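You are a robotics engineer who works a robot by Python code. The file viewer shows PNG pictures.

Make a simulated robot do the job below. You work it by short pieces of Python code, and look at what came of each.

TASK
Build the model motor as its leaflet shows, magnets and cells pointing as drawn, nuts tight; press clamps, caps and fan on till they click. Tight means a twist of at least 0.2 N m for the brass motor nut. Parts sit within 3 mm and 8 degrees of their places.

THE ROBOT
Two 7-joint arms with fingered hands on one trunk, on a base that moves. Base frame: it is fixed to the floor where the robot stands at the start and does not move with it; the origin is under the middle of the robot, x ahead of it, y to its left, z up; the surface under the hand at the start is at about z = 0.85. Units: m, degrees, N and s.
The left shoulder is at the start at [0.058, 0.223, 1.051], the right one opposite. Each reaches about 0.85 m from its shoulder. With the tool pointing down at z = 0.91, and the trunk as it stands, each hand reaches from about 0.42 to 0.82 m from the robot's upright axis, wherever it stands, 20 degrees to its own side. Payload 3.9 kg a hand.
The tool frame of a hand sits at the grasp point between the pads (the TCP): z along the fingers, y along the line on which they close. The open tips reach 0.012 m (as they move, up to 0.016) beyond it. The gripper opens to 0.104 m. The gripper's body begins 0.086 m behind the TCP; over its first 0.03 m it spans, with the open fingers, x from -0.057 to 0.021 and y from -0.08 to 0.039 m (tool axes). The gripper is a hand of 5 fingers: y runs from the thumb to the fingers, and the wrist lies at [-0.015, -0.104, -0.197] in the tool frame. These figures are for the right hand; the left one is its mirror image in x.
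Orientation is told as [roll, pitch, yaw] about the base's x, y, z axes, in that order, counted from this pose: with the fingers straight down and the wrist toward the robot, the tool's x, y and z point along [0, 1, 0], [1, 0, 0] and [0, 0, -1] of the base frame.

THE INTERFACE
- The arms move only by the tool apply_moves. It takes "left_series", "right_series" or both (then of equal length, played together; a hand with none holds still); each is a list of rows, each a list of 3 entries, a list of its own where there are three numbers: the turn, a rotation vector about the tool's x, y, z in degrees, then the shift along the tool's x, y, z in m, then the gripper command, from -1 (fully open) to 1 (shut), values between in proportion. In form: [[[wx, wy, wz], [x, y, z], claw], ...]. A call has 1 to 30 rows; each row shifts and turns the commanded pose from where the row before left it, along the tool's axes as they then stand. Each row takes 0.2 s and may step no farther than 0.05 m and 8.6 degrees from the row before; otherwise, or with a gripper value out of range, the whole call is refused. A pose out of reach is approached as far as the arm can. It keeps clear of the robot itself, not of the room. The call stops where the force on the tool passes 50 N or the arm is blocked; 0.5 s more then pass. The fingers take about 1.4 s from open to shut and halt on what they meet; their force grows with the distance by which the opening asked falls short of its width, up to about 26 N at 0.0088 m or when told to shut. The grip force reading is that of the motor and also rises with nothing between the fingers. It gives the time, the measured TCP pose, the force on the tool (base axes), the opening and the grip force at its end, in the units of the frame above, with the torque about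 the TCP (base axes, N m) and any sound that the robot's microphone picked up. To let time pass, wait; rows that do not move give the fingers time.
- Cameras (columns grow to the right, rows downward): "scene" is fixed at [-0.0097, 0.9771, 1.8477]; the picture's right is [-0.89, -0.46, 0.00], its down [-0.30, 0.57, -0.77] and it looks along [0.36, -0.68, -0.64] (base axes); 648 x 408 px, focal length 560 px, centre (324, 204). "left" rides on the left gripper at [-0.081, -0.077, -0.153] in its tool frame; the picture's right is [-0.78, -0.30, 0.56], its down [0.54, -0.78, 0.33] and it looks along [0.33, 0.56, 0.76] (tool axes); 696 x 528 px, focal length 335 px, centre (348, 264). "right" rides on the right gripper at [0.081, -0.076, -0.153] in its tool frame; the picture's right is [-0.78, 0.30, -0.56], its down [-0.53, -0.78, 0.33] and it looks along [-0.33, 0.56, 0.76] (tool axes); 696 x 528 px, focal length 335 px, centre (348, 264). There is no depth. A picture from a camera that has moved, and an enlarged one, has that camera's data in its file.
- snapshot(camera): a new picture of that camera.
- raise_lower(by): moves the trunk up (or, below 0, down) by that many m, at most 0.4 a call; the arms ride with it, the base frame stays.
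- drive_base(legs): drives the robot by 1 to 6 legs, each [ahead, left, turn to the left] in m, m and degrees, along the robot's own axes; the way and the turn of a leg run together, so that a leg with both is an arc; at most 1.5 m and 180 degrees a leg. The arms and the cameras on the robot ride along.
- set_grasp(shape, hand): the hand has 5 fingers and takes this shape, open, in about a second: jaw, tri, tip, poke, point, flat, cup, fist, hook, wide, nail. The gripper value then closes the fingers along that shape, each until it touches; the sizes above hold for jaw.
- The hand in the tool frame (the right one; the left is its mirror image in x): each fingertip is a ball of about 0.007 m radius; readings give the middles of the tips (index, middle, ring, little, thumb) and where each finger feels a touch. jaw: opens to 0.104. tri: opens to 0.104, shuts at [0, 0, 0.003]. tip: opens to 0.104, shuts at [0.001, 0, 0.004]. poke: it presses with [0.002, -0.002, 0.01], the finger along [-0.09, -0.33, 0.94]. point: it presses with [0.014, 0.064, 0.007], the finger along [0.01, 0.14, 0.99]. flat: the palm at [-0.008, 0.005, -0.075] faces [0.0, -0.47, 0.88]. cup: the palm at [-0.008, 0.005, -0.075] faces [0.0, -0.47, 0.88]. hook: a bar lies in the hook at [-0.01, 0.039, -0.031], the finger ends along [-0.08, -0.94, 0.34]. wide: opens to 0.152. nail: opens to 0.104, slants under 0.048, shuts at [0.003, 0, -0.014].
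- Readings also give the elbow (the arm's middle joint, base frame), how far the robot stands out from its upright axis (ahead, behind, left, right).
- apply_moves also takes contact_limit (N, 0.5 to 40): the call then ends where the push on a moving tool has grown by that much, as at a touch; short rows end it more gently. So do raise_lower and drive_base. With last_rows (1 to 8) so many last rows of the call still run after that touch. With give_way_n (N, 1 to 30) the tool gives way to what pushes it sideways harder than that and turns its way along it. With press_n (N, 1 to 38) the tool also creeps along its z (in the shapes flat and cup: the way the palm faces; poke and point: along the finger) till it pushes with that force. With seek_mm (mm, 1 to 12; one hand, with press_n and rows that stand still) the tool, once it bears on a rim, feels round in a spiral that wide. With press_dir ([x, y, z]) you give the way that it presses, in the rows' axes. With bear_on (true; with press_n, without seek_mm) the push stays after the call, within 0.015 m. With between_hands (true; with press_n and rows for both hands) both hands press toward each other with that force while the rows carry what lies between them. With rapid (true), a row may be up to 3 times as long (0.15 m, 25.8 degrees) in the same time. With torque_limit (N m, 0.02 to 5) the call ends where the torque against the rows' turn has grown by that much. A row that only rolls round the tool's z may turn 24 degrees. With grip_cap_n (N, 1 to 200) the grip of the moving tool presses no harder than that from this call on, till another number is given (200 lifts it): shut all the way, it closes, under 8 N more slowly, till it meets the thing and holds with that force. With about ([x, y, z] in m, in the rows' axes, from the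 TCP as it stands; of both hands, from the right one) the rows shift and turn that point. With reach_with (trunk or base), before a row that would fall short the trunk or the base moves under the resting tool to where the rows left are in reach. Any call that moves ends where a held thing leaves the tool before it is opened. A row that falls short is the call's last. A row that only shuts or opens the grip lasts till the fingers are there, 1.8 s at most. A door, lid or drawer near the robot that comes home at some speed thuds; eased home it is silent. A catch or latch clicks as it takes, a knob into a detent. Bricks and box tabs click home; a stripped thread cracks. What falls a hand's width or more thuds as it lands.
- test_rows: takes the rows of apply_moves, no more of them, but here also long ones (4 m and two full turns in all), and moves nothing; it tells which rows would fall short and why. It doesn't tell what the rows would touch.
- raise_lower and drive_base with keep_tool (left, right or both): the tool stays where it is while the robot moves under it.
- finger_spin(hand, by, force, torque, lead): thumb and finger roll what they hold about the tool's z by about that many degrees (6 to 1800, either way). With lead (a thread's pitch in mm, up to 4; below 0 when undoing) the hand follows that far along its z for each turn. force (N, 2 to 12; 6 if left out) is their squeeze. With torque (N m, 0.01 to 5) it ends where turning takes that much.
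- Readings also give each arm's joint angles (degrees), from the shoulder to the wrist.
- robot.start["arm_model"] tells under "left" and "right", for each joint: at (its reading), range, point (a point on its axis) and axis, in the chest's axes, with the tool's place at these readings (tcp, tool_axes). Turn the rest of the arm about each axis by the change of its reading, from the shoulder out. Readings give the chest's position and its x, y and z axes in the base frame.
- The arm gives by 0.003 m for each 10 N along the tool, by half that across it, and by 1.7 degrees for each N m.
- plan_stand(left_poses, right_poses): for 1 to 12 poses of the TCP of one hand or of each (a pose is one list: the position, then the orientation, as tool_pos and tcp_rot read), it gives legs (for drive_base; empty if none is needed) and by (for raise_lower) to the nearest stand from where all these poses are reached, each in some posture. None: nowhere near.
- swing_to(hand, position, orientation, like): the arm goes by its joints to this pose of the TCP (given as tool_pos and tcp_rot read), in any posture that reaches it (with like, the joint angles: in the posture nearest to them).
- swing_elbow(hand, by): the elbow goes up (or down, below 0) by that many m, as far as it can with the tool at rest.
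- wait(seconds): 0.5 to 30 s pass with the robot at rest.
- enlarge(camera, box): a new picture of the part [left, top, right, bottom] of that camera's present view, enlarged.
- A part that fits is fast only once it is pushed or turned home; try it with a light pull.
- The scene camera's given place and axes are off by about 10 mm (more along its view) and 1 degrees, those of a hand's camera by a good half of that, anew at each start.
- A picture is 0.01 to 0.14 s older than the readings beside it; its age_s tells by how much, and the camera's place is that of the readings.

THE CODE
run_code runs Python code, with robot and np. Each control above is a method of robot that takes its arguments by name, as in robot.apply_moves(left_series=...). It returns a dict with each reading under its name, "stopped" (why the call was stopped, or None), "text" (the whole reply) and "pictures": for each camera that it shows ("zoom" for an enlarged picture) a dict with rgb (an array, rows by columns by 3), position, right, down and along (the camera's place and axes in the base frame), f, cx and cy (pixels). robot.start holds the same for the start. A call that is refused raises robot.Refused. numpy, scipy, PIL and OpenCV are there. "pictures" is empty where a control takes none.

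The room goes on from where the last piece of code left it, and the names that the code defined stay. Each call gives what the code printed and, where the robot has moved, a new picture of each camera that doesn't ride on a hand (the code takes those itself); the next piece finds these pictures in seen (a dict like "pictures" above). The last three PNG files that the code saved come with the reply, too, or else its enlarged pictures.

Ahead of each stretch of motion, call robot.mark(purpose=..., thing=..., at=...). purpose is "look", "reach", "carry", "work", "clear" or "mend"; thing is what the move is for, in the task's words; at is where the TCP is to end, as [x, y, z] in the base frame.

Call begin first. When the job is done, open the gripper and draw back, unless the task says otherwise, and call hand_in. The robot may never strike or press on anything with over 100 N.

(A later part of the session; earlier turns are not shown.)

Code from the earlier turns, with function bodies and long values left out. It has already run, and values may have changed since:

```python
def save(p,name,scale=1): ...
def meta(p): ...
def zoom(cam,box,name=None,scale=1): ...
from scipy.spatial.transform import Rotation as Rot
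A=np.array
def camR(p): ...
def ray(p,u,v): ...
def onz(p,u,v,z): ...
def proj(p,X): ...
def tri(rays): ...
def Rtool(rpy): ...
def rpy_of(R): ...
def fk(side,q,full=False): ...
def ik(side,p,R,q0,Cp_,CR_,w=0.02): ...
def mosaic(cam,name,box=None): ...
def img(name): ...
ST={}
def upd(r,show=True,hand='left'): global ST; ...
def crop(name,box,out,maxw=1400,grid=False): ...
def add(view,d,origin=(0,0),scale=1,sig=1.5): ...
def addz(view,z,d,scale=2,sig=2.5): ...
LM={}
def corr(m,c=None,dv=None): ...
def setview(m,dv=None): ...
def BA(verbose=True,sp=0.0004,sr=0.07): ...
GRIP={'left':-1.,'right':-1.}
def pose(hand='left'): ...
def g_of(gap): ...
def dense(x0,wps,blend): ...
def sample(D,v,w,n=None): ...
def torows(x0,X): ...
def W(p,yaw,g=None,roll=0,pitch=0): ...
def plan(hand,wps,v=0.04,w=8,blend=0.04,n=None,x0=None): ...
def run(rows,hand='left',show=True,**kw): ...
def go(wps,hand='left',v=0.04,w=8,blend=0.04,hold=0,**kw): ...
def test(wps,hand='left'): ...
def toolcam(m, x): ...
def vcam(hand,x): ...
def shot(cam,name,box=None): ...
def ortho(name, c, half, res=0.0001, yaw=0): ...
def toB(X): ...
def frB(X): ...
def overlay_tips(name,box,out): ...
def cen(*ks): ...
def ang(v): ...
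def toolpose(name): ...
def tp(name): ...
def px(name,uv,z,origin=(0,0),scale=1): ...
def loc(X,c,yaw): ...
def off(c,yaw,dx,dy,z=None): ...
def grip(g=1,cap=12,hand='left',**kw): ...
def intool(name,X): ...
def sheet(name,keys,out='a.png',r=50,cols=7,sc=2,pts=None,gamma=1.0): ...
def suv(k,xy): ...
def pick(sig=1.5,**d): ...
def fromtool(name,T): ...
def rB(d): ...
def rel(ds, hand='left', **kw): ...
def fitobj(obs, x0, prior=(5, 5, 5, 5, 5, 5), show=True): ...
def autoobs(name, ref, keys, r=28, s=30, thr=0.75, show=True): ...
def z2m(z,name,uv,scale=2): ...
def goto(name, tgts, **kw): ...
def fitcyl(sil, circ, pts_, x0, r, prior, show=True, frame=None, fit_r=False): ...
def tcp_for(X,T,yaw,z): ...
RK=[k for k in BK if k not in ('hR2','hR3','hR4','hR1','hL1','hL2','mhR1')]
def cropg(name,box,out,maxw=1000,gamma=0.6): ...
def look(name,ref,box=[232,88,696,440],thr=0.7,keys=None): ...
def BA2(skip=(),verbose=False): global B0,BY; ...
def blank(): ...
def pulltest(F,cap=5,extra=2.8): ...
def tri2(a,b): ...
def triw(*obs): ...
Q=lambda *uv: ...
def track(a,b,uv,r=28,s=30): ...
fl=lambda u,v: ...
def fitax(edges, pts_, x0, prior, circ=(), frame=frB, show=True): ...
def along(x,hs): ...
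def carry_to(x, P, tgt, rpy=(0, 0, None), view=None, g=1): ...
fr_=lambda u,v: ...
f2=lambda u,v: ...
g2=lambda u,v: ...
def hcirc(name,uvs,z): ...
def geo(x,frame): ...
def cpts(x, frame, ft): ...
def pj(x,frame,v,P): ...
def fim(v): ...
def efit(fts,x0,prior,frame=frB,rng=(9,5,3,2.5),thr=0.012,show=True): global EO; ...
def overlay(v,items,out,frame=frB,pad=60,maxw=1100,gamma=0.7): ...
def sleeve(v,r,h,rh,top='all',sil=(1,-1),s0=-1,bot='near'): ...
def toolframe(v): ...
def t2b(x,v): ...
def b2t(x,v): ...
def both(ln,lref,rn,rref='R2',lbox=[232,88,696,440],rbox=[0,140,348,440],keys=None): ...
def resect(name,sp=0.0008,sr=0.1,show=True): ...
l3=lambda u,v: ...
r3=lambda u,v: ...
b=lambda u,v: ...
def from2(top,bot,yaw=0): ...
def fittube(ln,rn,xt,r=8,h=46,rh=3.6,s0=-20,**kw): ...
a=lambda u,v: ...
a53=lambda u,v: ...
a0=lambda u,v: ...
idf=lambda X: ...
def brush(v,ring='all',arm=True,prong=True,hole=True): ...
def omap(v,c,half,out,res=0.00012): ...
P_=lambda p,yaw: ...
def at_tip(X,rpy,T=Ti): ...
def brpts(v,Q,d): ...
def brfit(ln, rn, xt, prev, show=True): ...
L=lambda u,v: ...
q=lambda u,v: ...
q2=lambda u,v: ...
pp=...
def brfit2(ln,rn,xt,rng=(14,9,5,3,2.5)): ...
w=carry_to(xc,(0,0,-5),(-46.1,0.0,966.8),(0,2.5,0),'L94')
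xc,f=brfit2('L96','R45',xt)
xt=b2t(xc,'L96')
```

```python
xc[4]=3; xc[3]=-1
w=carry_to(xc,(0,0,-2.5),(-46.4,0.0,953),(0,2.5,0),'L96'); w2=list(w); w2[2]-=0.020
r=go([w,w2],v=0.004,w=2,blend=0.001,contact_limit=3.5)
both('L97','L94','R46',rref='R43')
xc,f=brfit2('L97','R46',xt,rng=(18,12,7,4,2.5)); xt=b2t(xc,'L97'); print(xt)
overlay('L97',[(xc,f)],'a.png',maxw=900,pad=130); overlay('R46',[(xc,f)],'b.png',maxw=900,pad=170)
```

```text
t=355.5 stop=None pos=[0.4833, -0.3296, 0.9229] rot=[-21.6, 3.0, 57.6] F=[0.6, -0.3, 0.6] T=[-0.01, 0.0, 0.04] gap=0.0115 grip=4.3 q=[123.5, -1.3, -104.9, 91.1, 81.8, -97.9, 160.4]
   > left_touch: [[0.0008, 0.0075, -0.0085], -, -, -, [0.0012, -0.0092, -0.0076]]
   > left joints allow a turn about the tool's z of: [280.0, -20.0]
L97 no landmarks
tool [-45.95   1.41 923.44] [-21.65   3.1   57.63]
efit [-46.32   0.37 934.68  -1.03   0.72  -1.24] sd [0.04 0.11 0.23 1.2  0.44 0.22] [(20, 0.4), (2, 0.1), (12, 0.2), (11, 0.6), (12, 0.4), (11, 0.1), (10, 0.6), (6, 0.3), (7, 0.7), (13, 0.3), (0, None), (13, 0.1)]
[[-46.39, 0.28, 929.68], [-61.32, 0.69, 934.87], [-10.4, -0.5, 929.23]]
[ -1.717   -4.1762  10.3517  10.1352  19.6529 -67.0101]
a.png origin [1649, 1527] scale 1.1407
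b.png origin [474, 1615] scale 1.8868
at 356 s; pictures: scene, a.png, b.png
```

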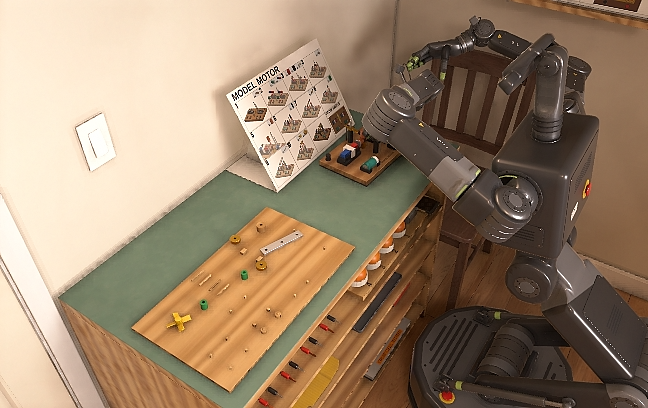

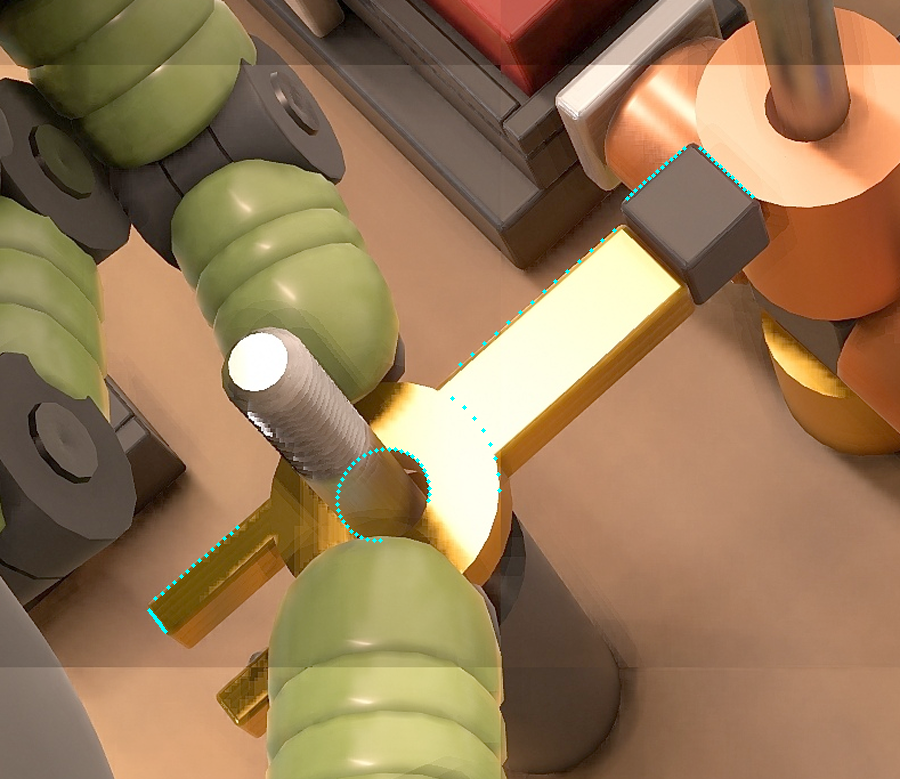

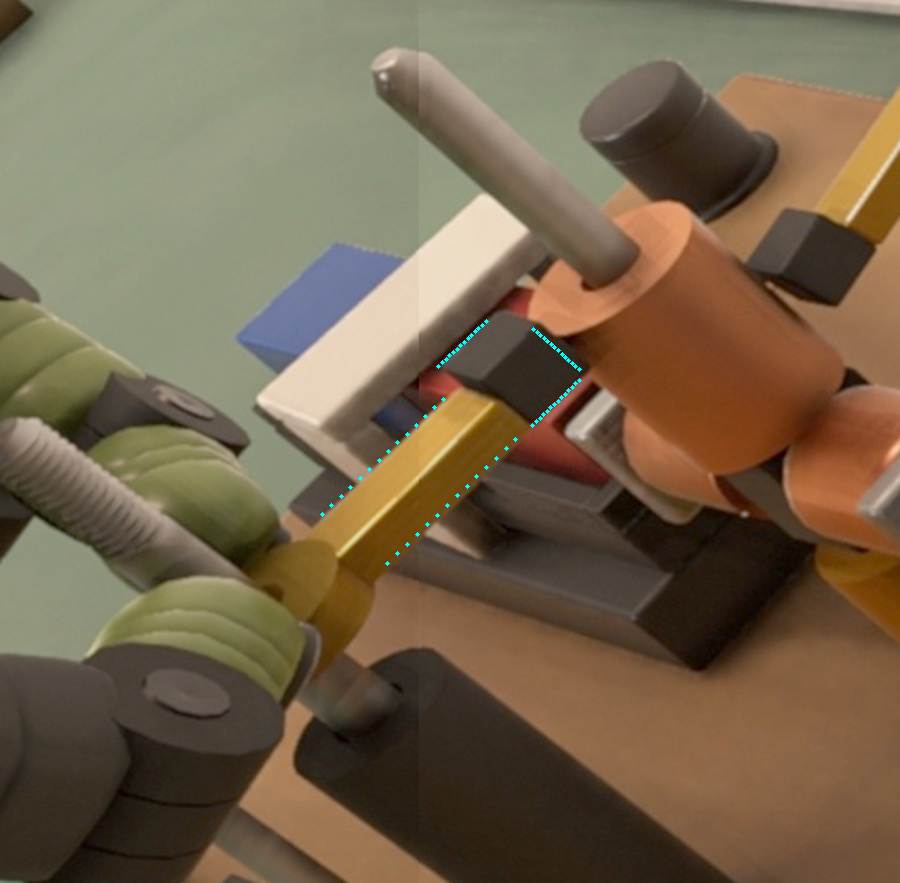

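```python
w=carry_to(xc,(0,0,-5),(-46.3,0.0,927),(None,None,0),'L97'); w2=list(w); w2[2]-=0.0115
r=go([w,w2],v=0.002,w=2,blend=0.0005,contact_limit=2.5)
both('L98','L94','R47',rref='R43')
xc,f=brfit2('L98','R47',xt,rng=(18,12,7,4,2.5)); xt=b2t(xc,'L98'); print(xt)
overlay('L98',[(xc,f)],'a.png',maxw=900,pad=130); overlay('R47',[(xc,f)],'b.png',maxw=900,pad=170)
```

```text
t=357.9 stop=stopped in row 9 (left hand): the force on the tool changed by as much as was asked; the commanded pose now lies on the row's line, as far along as the tool got pos=[0.4829, -0.3281, 0.9138] rot=[-21.8, 3.2, 59.1] F=[-0.3, -1.0, 0.8] T=[-0.02, -0.06, -0.02] gap=0.0114 grip=5.0 q=[119.9, -1.3, -103.9, 90.9, 79.2, -99.6, 162.2]
   > left_touch: [[0.0008, 0.0076, -0.0075], -, -, -, [0.0009, -0.0088, -0.0083]]
   > left joints allow a turn about the tool's z of: [290.0, -20.0]
   > stopped in row 9 (left hand): the force on the tool changed by as much as was asked; the commanded pose now lies on the row's line, as far along as the tool got
L98 dv [ 0.13 -0.17 -0.09] [-0.01 -0.   -0.01] {'gL_bf': 0.1}
tool [-44.98   1.93 911.34] [-21.76   3.24  59.11]
efit [-45.32   0.65 923.54  -2.54   0.22   0.08] sd [0.04 0.11 0.23 1.36 0.48 0.23] [(17, 0.4), (2, 0.3), (4, 0.3), (11, 0.5), (11, 0.3), (13, 0.1), (8, 1.0), (10, 0.4), (7, 0.8), (12, 0.6), (5, 1.1), (12, 0.2)]
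[[-45.34, 0.43, 918.55], [-60.32, 0.63, 923.6], [-9.34, 0.48, 918.41]]
[ -2.0112  -4.6257  11.1885   8.7108  19.2414 -67.266 ]
a.png origin [1648, 1523] scale 1.1392
b.png origin [518, 1645] scale 1.9149
at 358 s; pictures: scene, a.png, b.png
```

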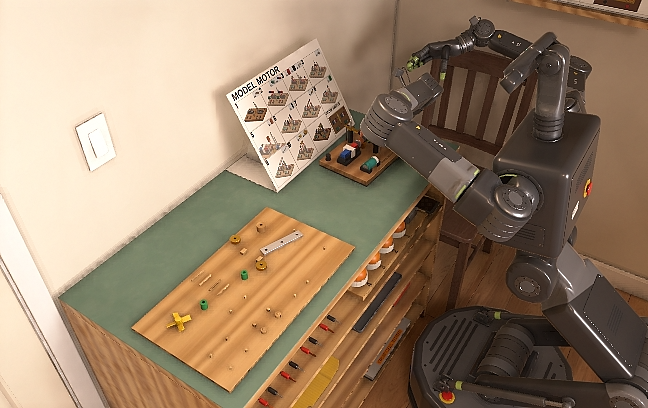

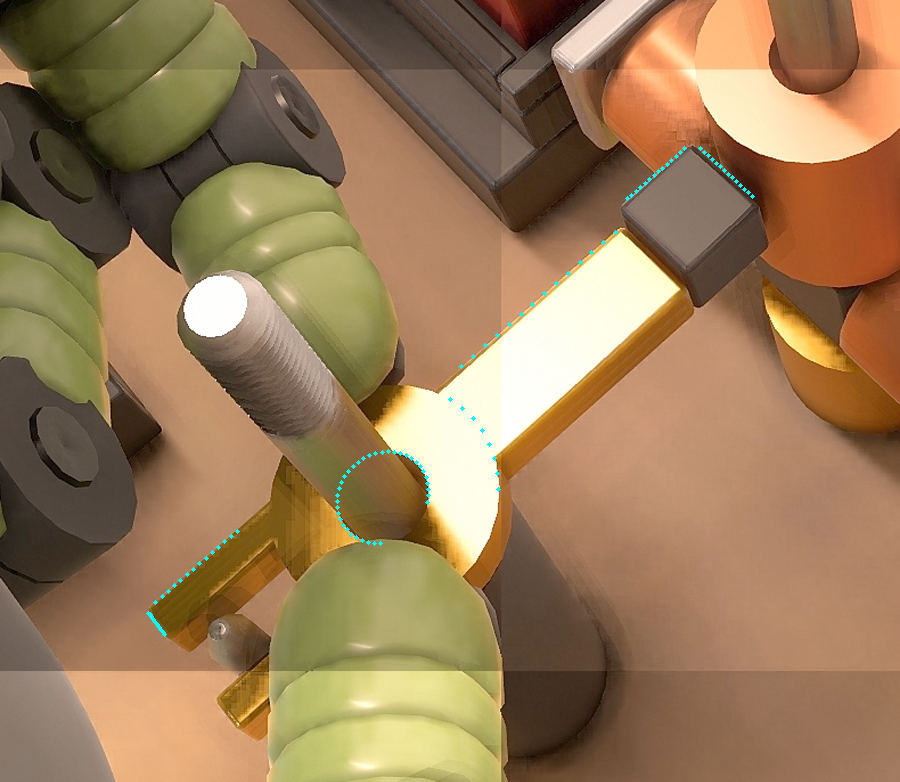

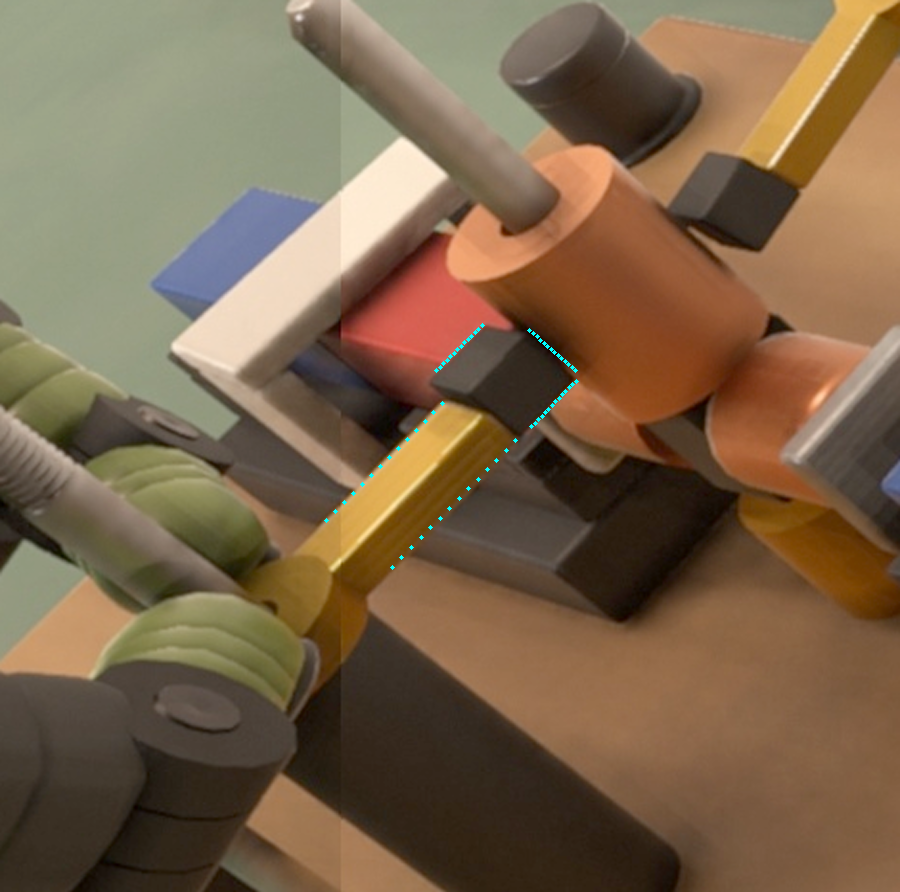

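```python
robot.mark(purpose="clear",thing="brush",at=[0.482,-0.325,0.995])
g=g_of(0.030)
r=rel([(0,0,0,0,0,0,g)],hold=1)
r=rel([(-0.5,0,30,0,0,0,g),(-0.5,0,58,2,0,0,g),(-3,15,85,21,-3,-8,g_of(0.06))],v=0.014,w=6,blend=0.004)
r=upd(robot.set_grasp(shape='tri',hand='left')); GRIP['left']=-1
shot('right','R48',[0,140,348,440]); autoobs('R48','R43',RK,r=40,s=45,thr=0.7,show=False); resect('R48')
cropg('R48',(400,1400,1300,2250),'b.png',1100,0.7)
c=A(LM['green2']); g2_=g_of(0.033); h=A([c[0],c[1],0.902])
wps=[W([0.50,-0.15,0.995],48,g_of(0.06)),W([c[0]-0.005,c[1]-0.05,0.95],45,g2_),W(h,45,g2_)]
test(wps)
robot.mark(purpose="reach",thing="green spacer",at=[c[0],c[1],0.876])
r=go(wps,v=0.04,w=8,blend=0.015,hold=1); LE=pose()[:3]-h; print(LE)
shot('left','L99',[116,88,696,440])
crop('L99',(1000,1000,3200,2640),'a.png',1300)
```

```text
t=359.6 stop=None pos=[0.484, -0.3273, 0.9127] rot=[-21.8, 3.2, 59.1] F=[0.7, -0.1, 0.2] T=[0.0, -0.01, 0.0] gap=0.0293 grip=0.0 q=[119.9, -1.2, -104.0, 91.1, 79.1, -99.6, 162.3]
   > left joints allow a turn about the tool's z of: [290.0, -20.0]
t=362.2 stop=None pos=[0.4823, -0.3138, 0.9963] rot=[-0.6, 0.4, 51.1] F=[-0.1, -0.3, -0.1] T=[-0.01, -0.02, 0.0] gap=0.0599 grip=0.1 q=[125.7, -4.7, -99.2, 72.9, 90.0, -111.4, 128.1]
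   > left joints allow a turn about the tool's z of: [210.0, -30.0]
t=363.1 stop=None pos=[0.4824, -0.3138, 0.9965] rot=[-0.7, 0.4, 51.1] F=[-0.7, -0.5, 0.1] T=[-0.03, 0.0, 0.03] gap=0.0964 grip=0.1 q=[125.7, -4.6, -99.2, 73.0, 89.9, -111.4, 128.2]
R48 dv [-0.92  0.09  0.97] [0.08 0.04 0.05] {'bFL': 0.7, 'hL4': 1.1, 'postF': 2.1, 'bBR': 0.5, 'mhR2': 0.8}
b.png origin [400, 1400] scale 1.2222
every row is in reach
left fingertips at the last pose, as now bent (base frame): [[0.639, 0.413, 0.903], [0.629, 0.426, 0.903], [0.571, 0.392, 0.962], [0.562, 0.398, 0.969], [0.552, 0.338, 0.905]]
t=368.5 stop=None pos=[0.5948, 0.3766, 0.9061] rot=[-0.1, -0.3, 44.8] F=[-1.0, 0.4, 0.4] T=[-0.03, 0.02, 0.04] gap=0.0332 grip=0.0 q=[126.9, 71.0, -121.1, 65.3, 72.1, -63.3, 50.3]
   > left joints allow a turn about the tool's z of: [70.0, -60.0]
[ 0.0028 -0.0024  0.0041]
a.png origin [1000, 1000] scale 0.5909
at 369 s; pictures: scene, b.png, a.png
```

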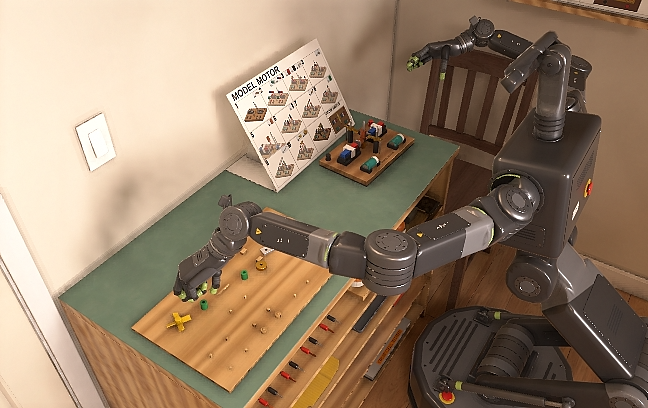

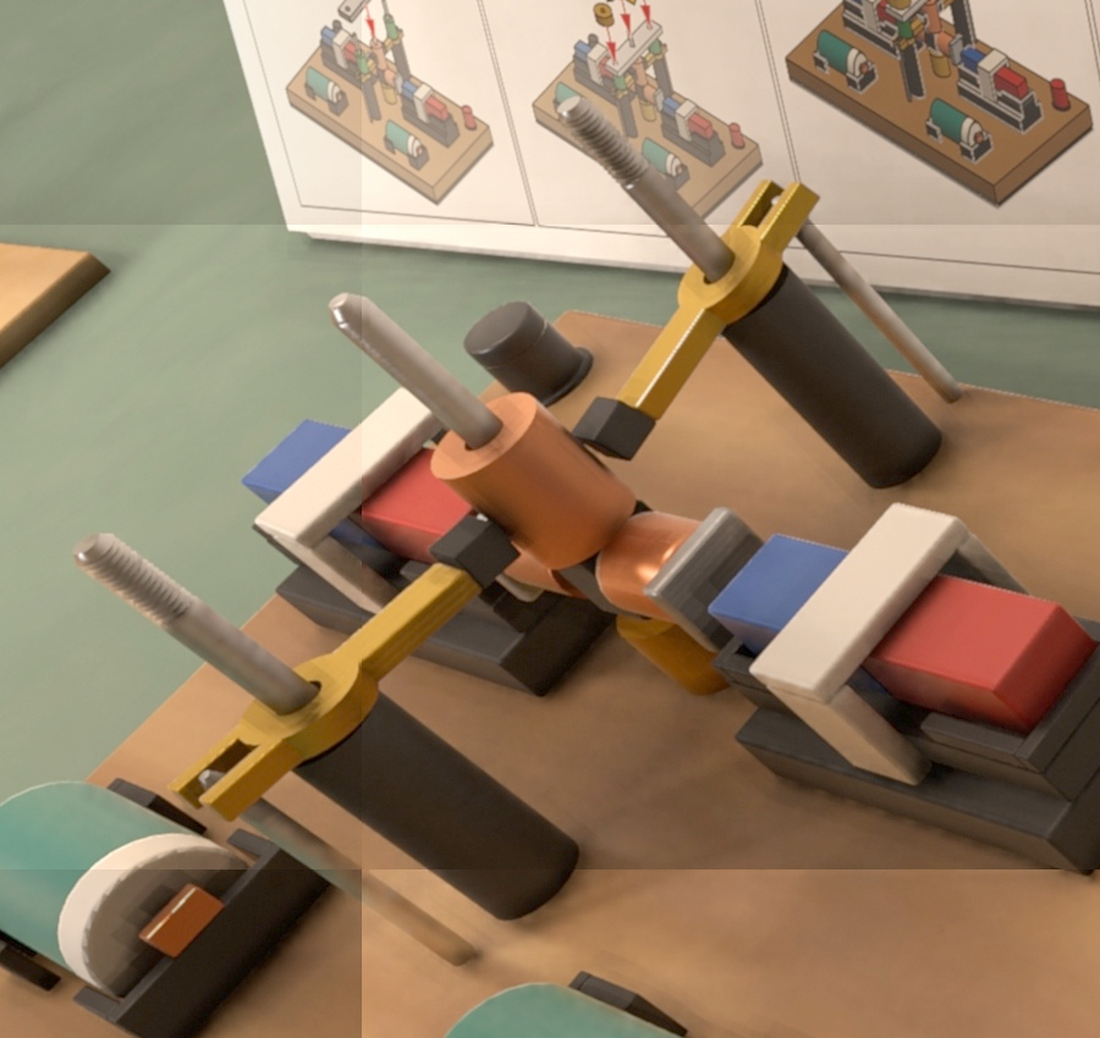

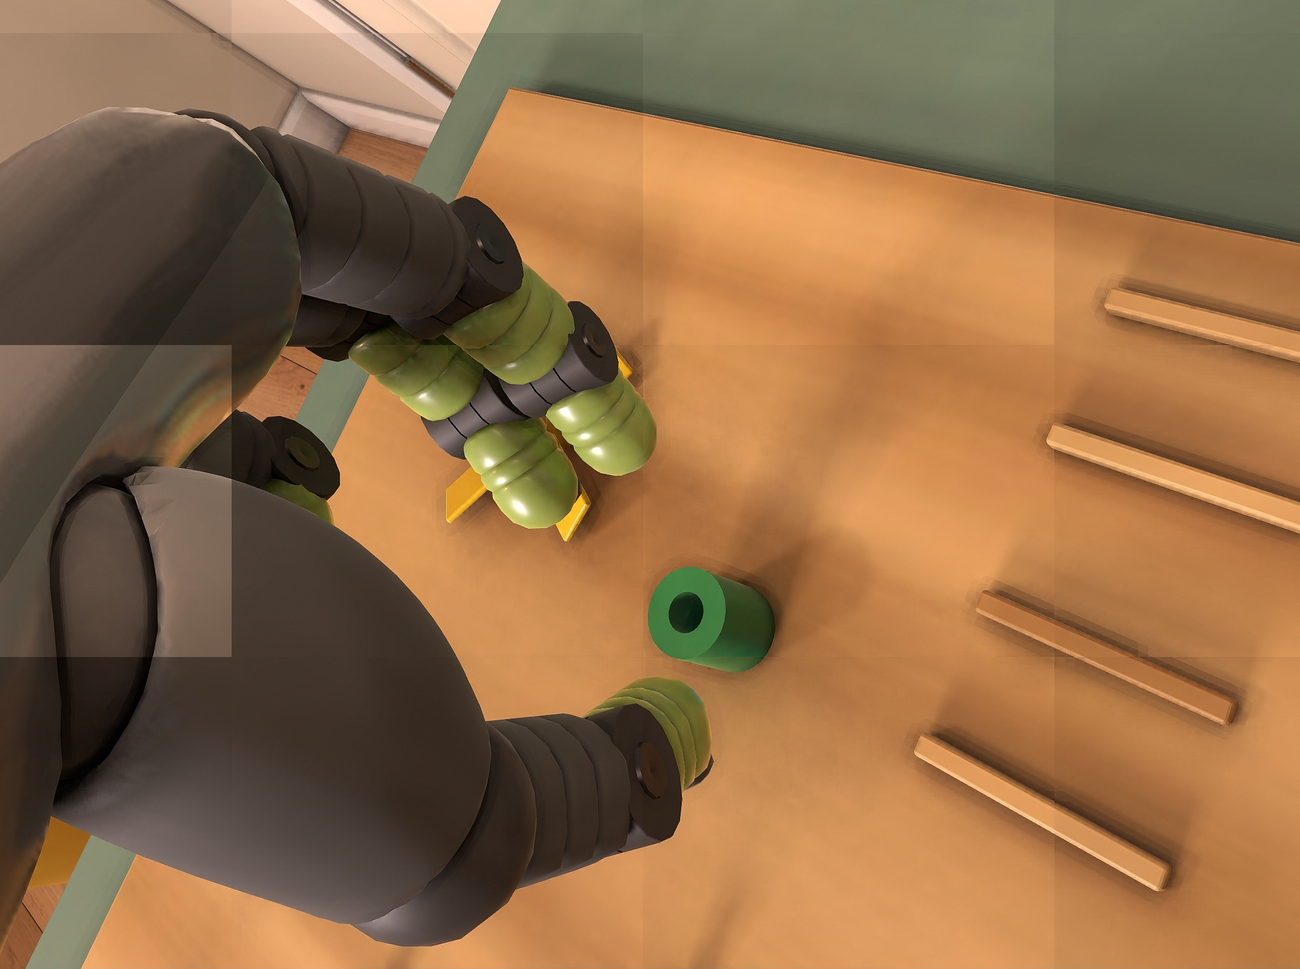

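```python
add('L99',{'green2':(686,611)},(1000,1000),0.5909,sig=1.5); resect('L99'); print(np.round(tp('L99'),4))
ft=sleeve('L99',8,18,3.6)
xg=efit(ft,np.r_[toB(LM['green2'])*1e3,0,0,0],(2,2,0.7,0.2,0.2,0.01)); print(frB(xg[:3]*1e-3))
cropg('L58',(2300,870,2780,1320),'a.png',1200,0.9); cropg('L64',(2280,960,2760,1410),'b.png',1200,0.9)
```

```text
L99 dv [-1.9   0.45  0.35] [0.03 0.06 0.04] {'green2': 0.5}
[ 0.5921  0.3781  0.9053 -0.027  -0.2211 44.7809]
efit [-54.65 717.84 877.07   0.02   0.02  -0.  ] sd [0.07 0.29 0.46 0.18 0.16 0.01] [(38, 0.5), (43, 0.4), (13, 0.1), (11, 0.2), (15, 0.7)]
[0.5917 0.3798 0.8771]
a.png origin [2300, 870] scale 2.5
b.png origin [2280, 960] scale 2.5
at 369 s; pictures: a.png, b.png
```

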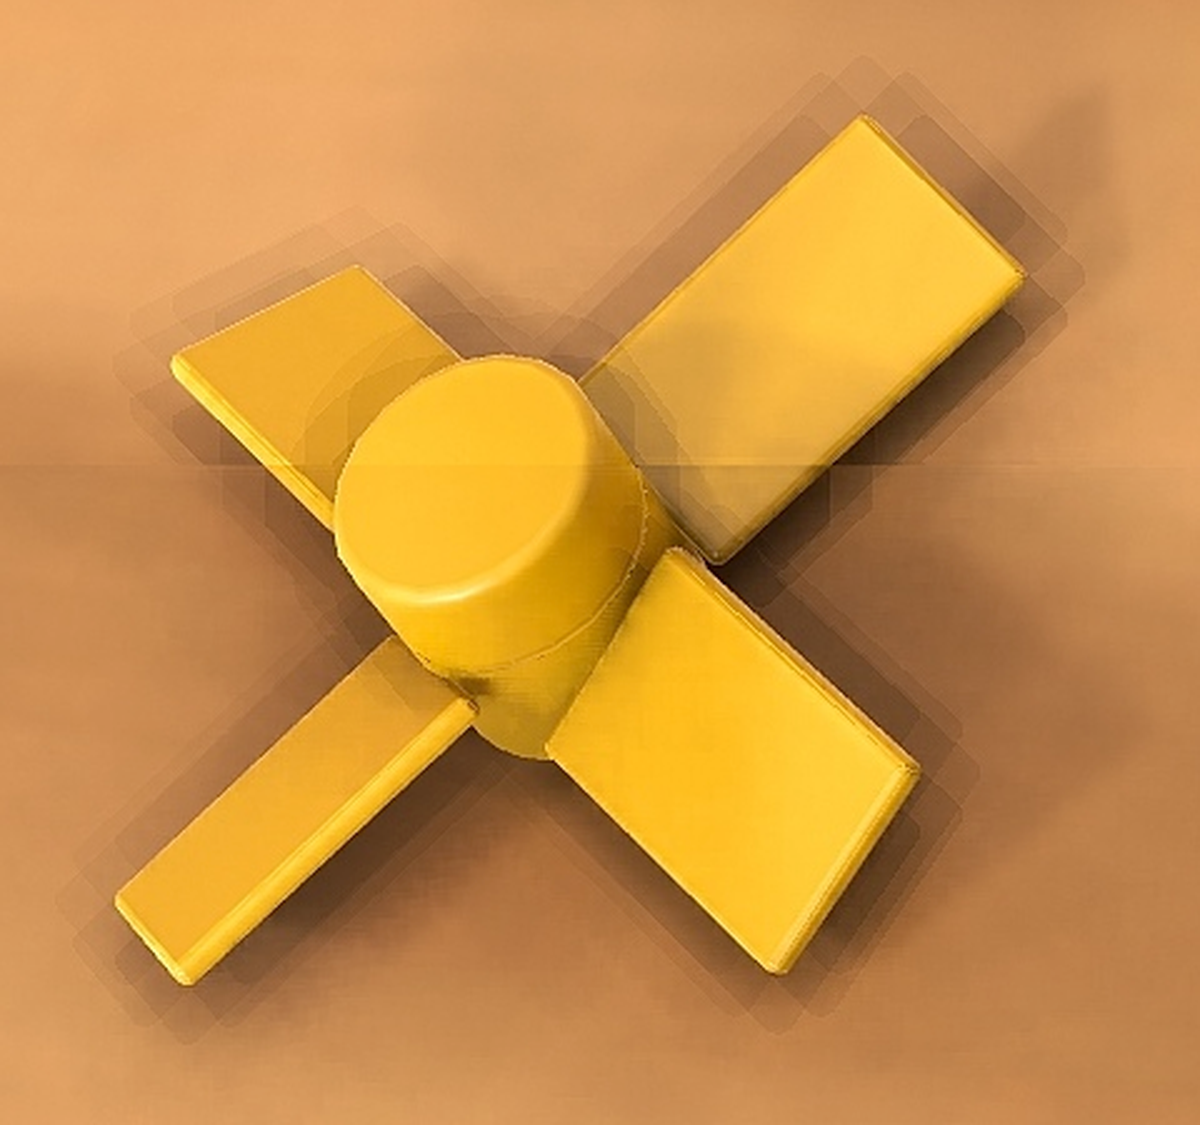

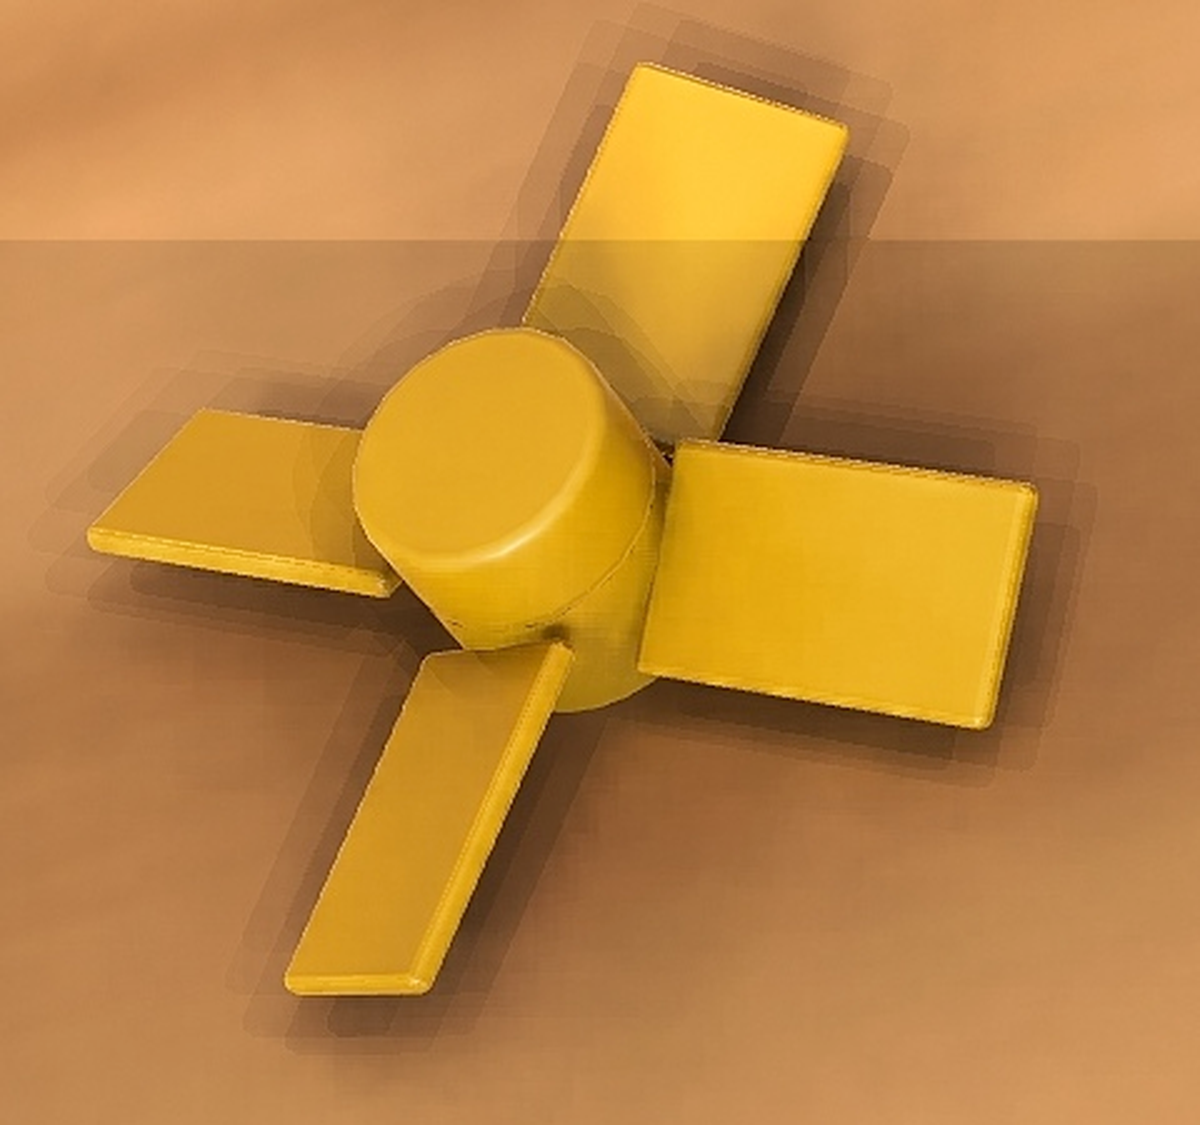

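```python
print(pose(), GRIP, ST['left_fingertips'])
```

```text
[ 0.5948  0.3766  0.9061 -0.1    -0.3    44.8   ] {'left': 0.3653846153846153, 'right': -1.0} [[-0.0089, 0.0228, 0.0042], [0.0092, 0.0231, 0.0037], [0.0249, -0.0068, -0.0555], [0.0355, -0.0074, -0.0622], [-0.0001, -0.0246, 0.0032]]
at 369 s; pictures: none, as the robot has not moved
```

```python
from PIL import Image
im=img('L99'); print(im.shape)
Image.fromarray(im).resize((im.shape[1]//3,im.shape[0]//3)).save('a.png')
s=robot.snapshot(camera='scene'); Image.fromarray(s['pictures']['scene']['rgb']).resize((1296,816)).save('b.png')
s=robot.snapshot(camera='right'); Image.fromarray(s['pictures']['right']['rgb']).resize((1392,1056)).save('c.png')
```

```text
(3168, 4176, 3)
at 369 s; pictures: a.png, b.png, c.png
```

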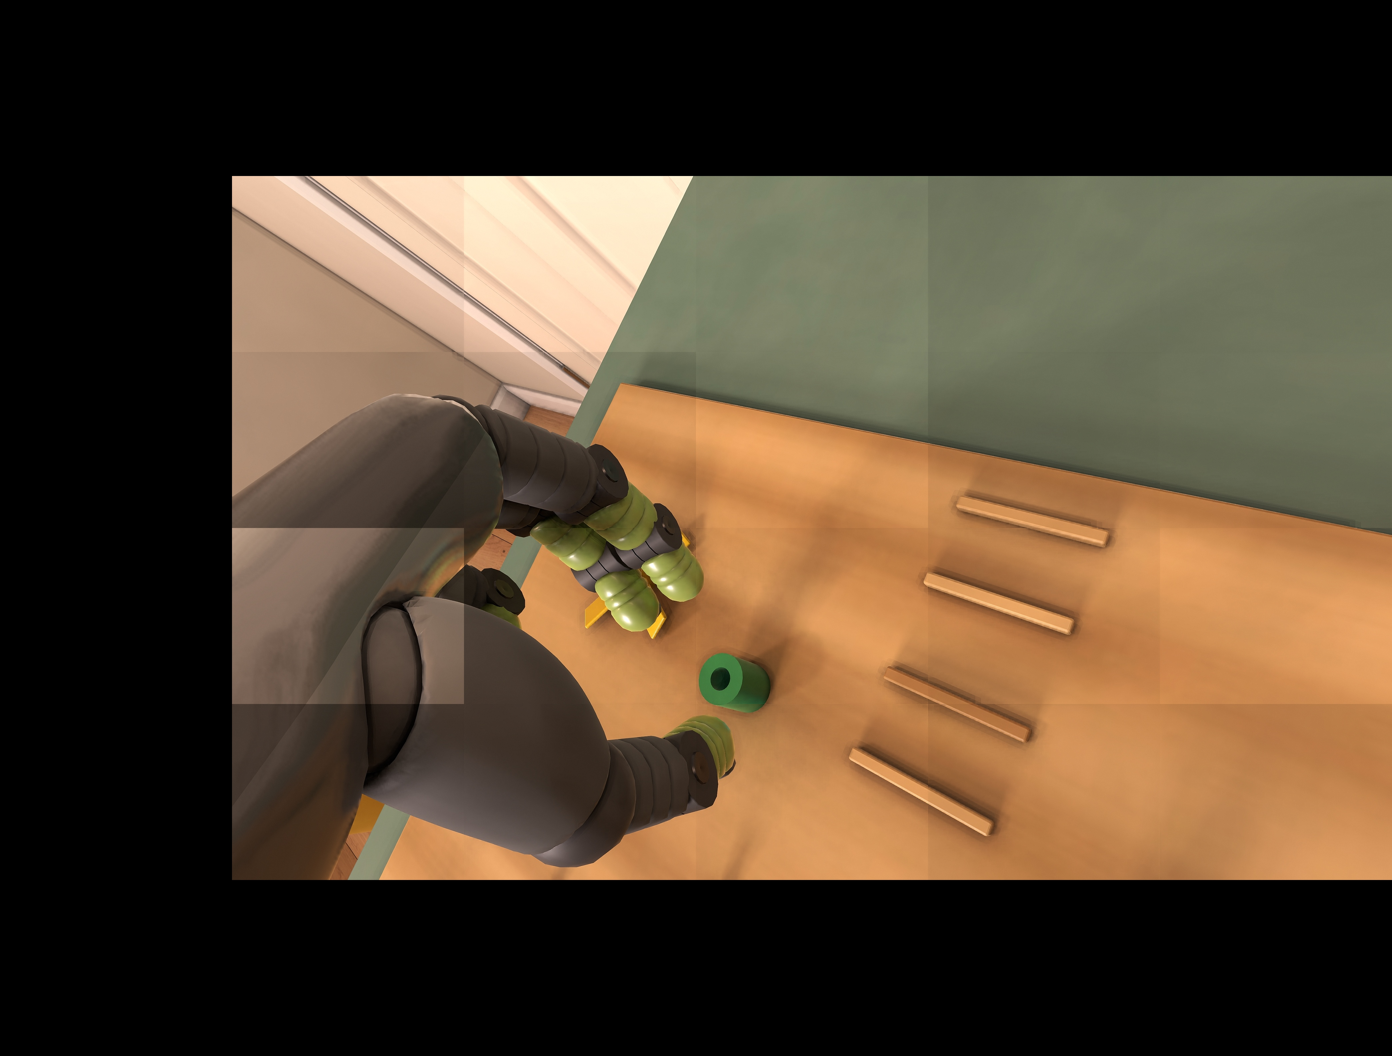

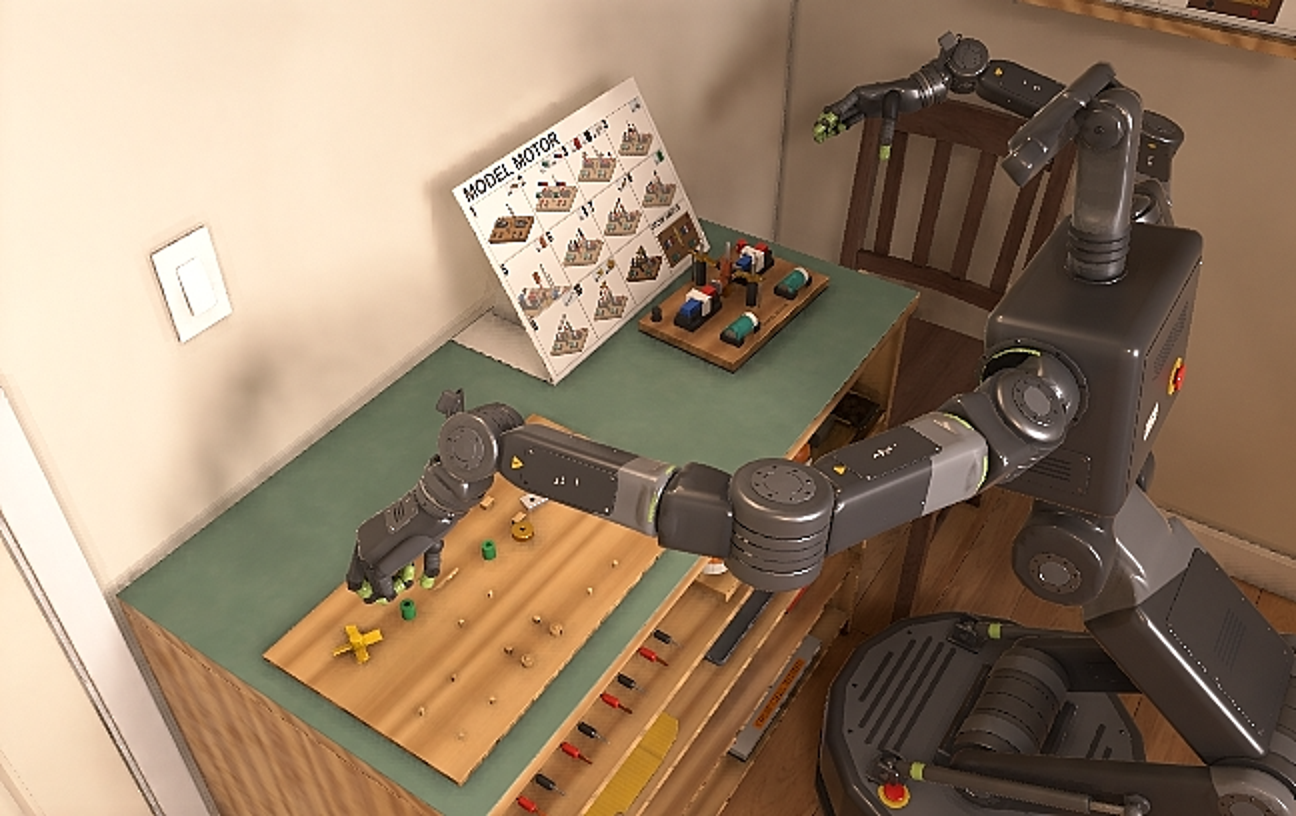

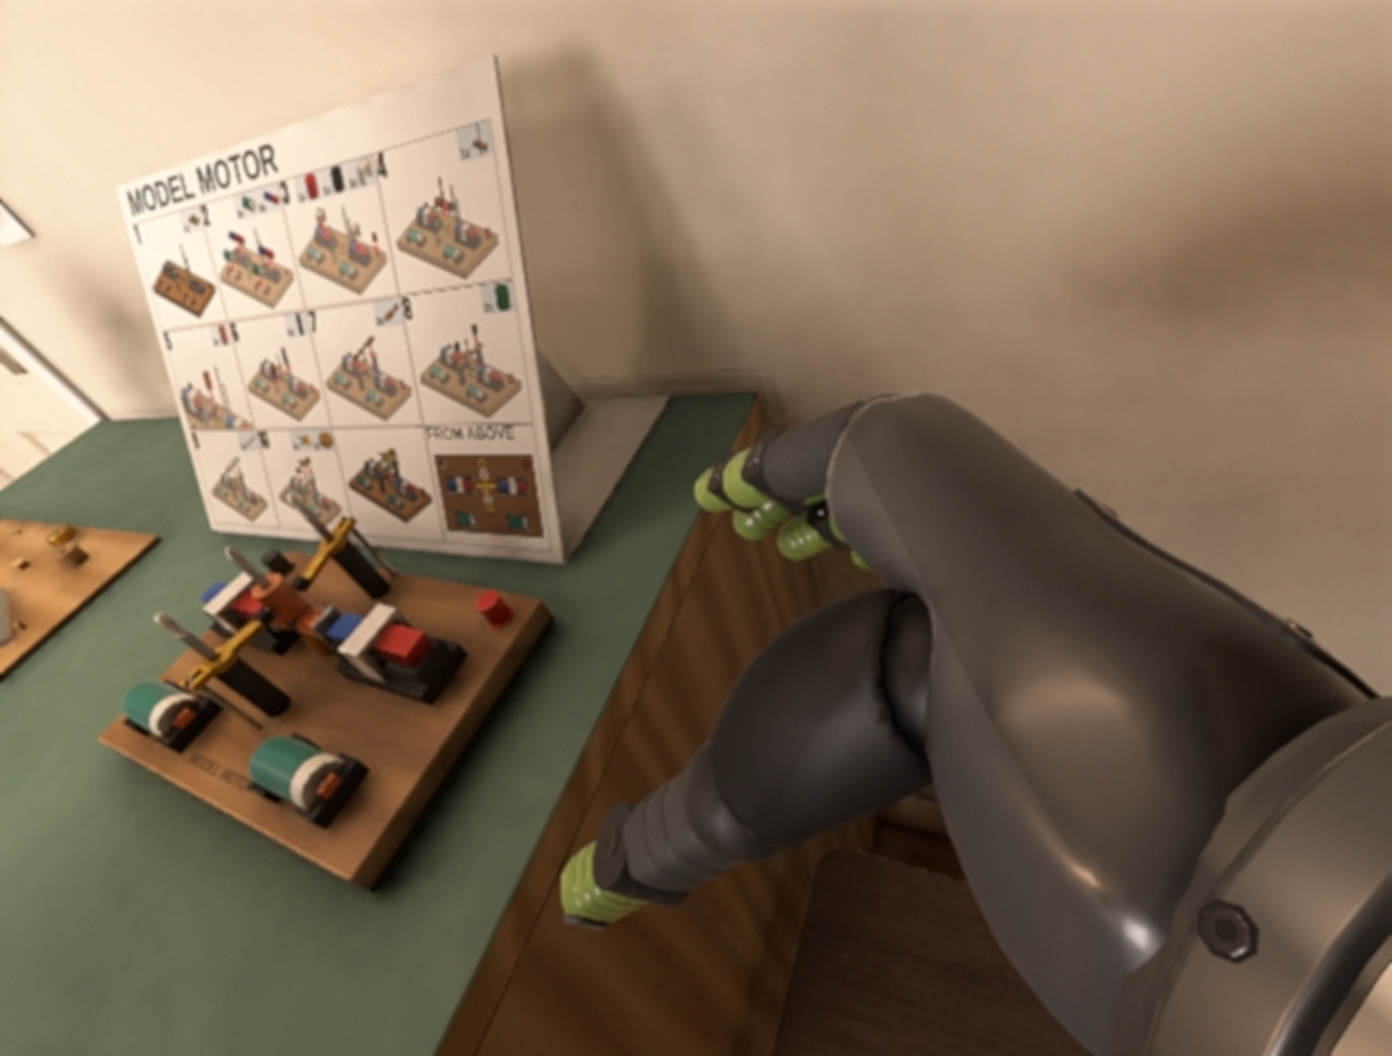

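```python
G2=A([0.5917,0.3795,0.8775])
p=tcp_for(G2,[0.001,0.0008,0],45,0.8755)
print(p,tp('L99'))
robot.mark(purpose='reach',thing='green spacer',at=[float(a) for a in p])
goto('L99',[W(p+0.3*A([0.0028,-0.0024,0.0]),45,g_of(0.027))],v=0.012,contact_limit=4)
shot('left','L100',[232,176,580,440]); 
crop('L100',[1700,1500,2700,2500],'a.png',1000); blank() if False else None
print(ST['left_fingertips'])
```

```text
[0.5918 0.3782 0.8755] [ 0.5921  0.3781  0.9053 -0.027  -0.2211 44.7809]
t=370.1 stop=None pos=[0.5942, 0.3792, 0.8754] rot=[0.0, -0.1, 45.3] F=[0.2, 0.8, 0.2] T=[0.05, -0.03, 0.0] gap=0.0263 grip=0.1 q=[123.0, 71.3, -121.2, 65.3, 71.6, -60.0, 52.6]
   > left joints allow a turn about the tool's z of: [70.0, -60.0]
a.png origin [1700, 1500] scale 1.0
[[-0.0081, 0.02, 0.0035], [0.0085, 0.0206, 0.0026], [0.0249, -0.0068, -0.0555], [0.0355, -0.0074, -0.0622], [0.0003, -0.0204, 0.0039]]
at 370 s; pictures: scene, a.png
```

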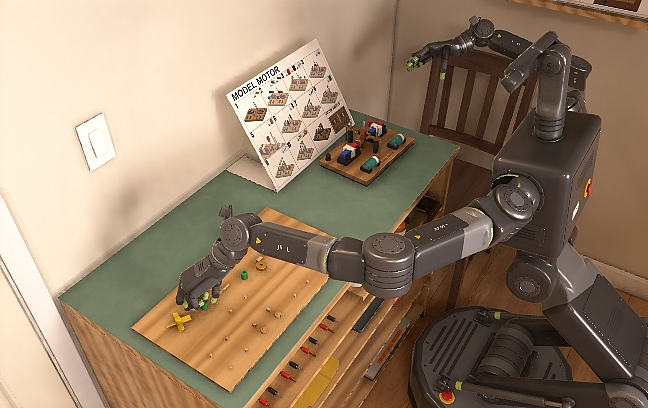

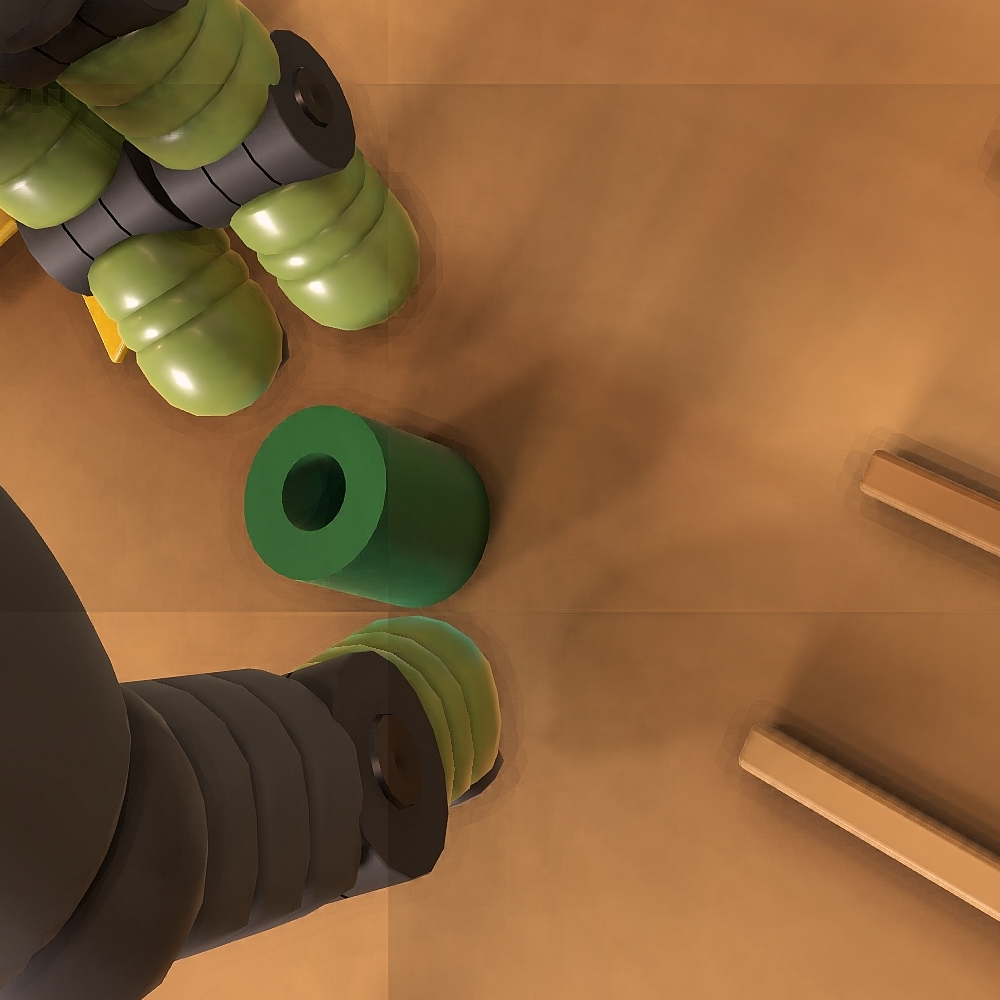

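```python
tf=toolframe('L100')
x0=np.r_[(Rot.from_euler('z',-45.3,degrees=True).apply(G2-pose()[:3]+A([0.0027,-0.0015,0]))*1e3),0,0,0]; print(x0)
# start from the picture
c,r,e=hcirc('L100',[(1700+u,1500+v) for u,v in [(245,500),(325,405),(386,480),(305,580),(275,428),(365,545)]],0.8775); print(c,r,e)
x0=np.r_[(Rot.from_euler('z',-45.3,degrees=True).apply(c-tp('L100')[:3])*1e3),0,0,0]; print(x0)
f=sleeve('L100',8,18,3.6)
xs=efit(f,x0,(2,2,3,0.5,0.5,0.01),frame=tf)
overlay('L100',[(xs,f)],'a.png',frame=tf,maxw=700)
```

```text
[-0.7123 -0.9862  2.1     0.      0.      0.    ]
[0.5932 0.3796 0.8775] 0.007889100856692591 [-0.04  0.01 -0.01  0.04  0.02 -0.02]
[-0.9914 -0.6522  1.1497  0.      0.      0.    ]
efit [-0.38  0.14 -0.14  0.08  0.13 -0.  ] sd [0.18 0.21 0.36 0.23 0.22 0.01] [(42, 0.1), (45, 0.2), (14, 0.5), (13, 0.2), (18, 0.1)]
a.png origin [1884, 1845] scale 1.9178
at 370 s; pictures: a.png
```

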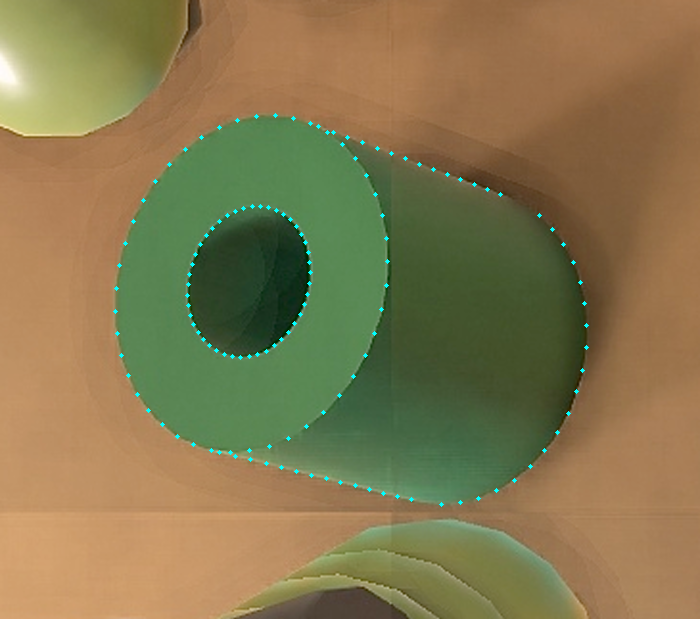

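```python
p=pose(); q=off(p[:3],45.3,-0.0011,-0.0005,p[2]-0.002)
go([W(q,45.3,g_of(0.024))],v=0.004)
grip(1,6)
print(ST['left_fingertips'])
shot('left','L101',[232,176,580,440]); 
f=sleeve('L101',8,18,3.6,sil=(1,-1))
xs=efit(f,[0.5,0.7,2,0,0,0],(2,2,2,3,3,0.01),frame=toolframe('L101'),rng=(14,9,5,3,2.5))
overlay('L101',[(xs,f)],'a.png',frame=toolframe('L101'),maxw=900,pad=200)
```

```text
t=370.8 stop=None pos=[0.595, 0.3789, 0.8746] rot=[0.0, -0.1, 45.3] F=[-0.7, 0.1, 0.3] T=[0.0, 0.04, 0.02] gap=0.0262 grip=0.0 q=[122.7, 71.3, -121.2, 65.4, 71.5, -59.8, 52.9]
   > left joints allow a turn about the tool's z of: [70.0, -60.0]
t=372.2 stop=None pos=[0.595, 0.3789, 0.8748] rot=[0.0, -0.1, 45.2] F=[-0.4, -0.6, 0.7] T=[-0.01, 0.0, 0.0] gap=0.0086 grip=2.9 q=[122.7, 71.3, -121.2, 65.4, 71.5, -59.8, 52.9]
   > left_touch: [-, [0.0067, 0.006, 0.004], -, -, [0.0014, -0.0073, 0.0031]]
   > left joints allow a turn about the tool's z of: [70.0, -60.0]
[[-0.0088, 0.0058, 0.0045], [0.0094, 0.0137, 0.0041], [0.0249, -0.0068, -0.0555], [0.0372, -0.0086, -0.0608], [0.0, -0.0154, 0.0026]]
efit [ 0.5   1.19  1.97 -0.8  -1.03  0.  ] sd [0.55 0.72 1.01 1.55 1.06 0.01] [(8, 1.4), (1, 0.3), (2, 0.3), (0, None), (4, 0.3)]
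a.png origin [1720, 1697] scale 1.391
at 372 s; pictures: scene, a.png
```

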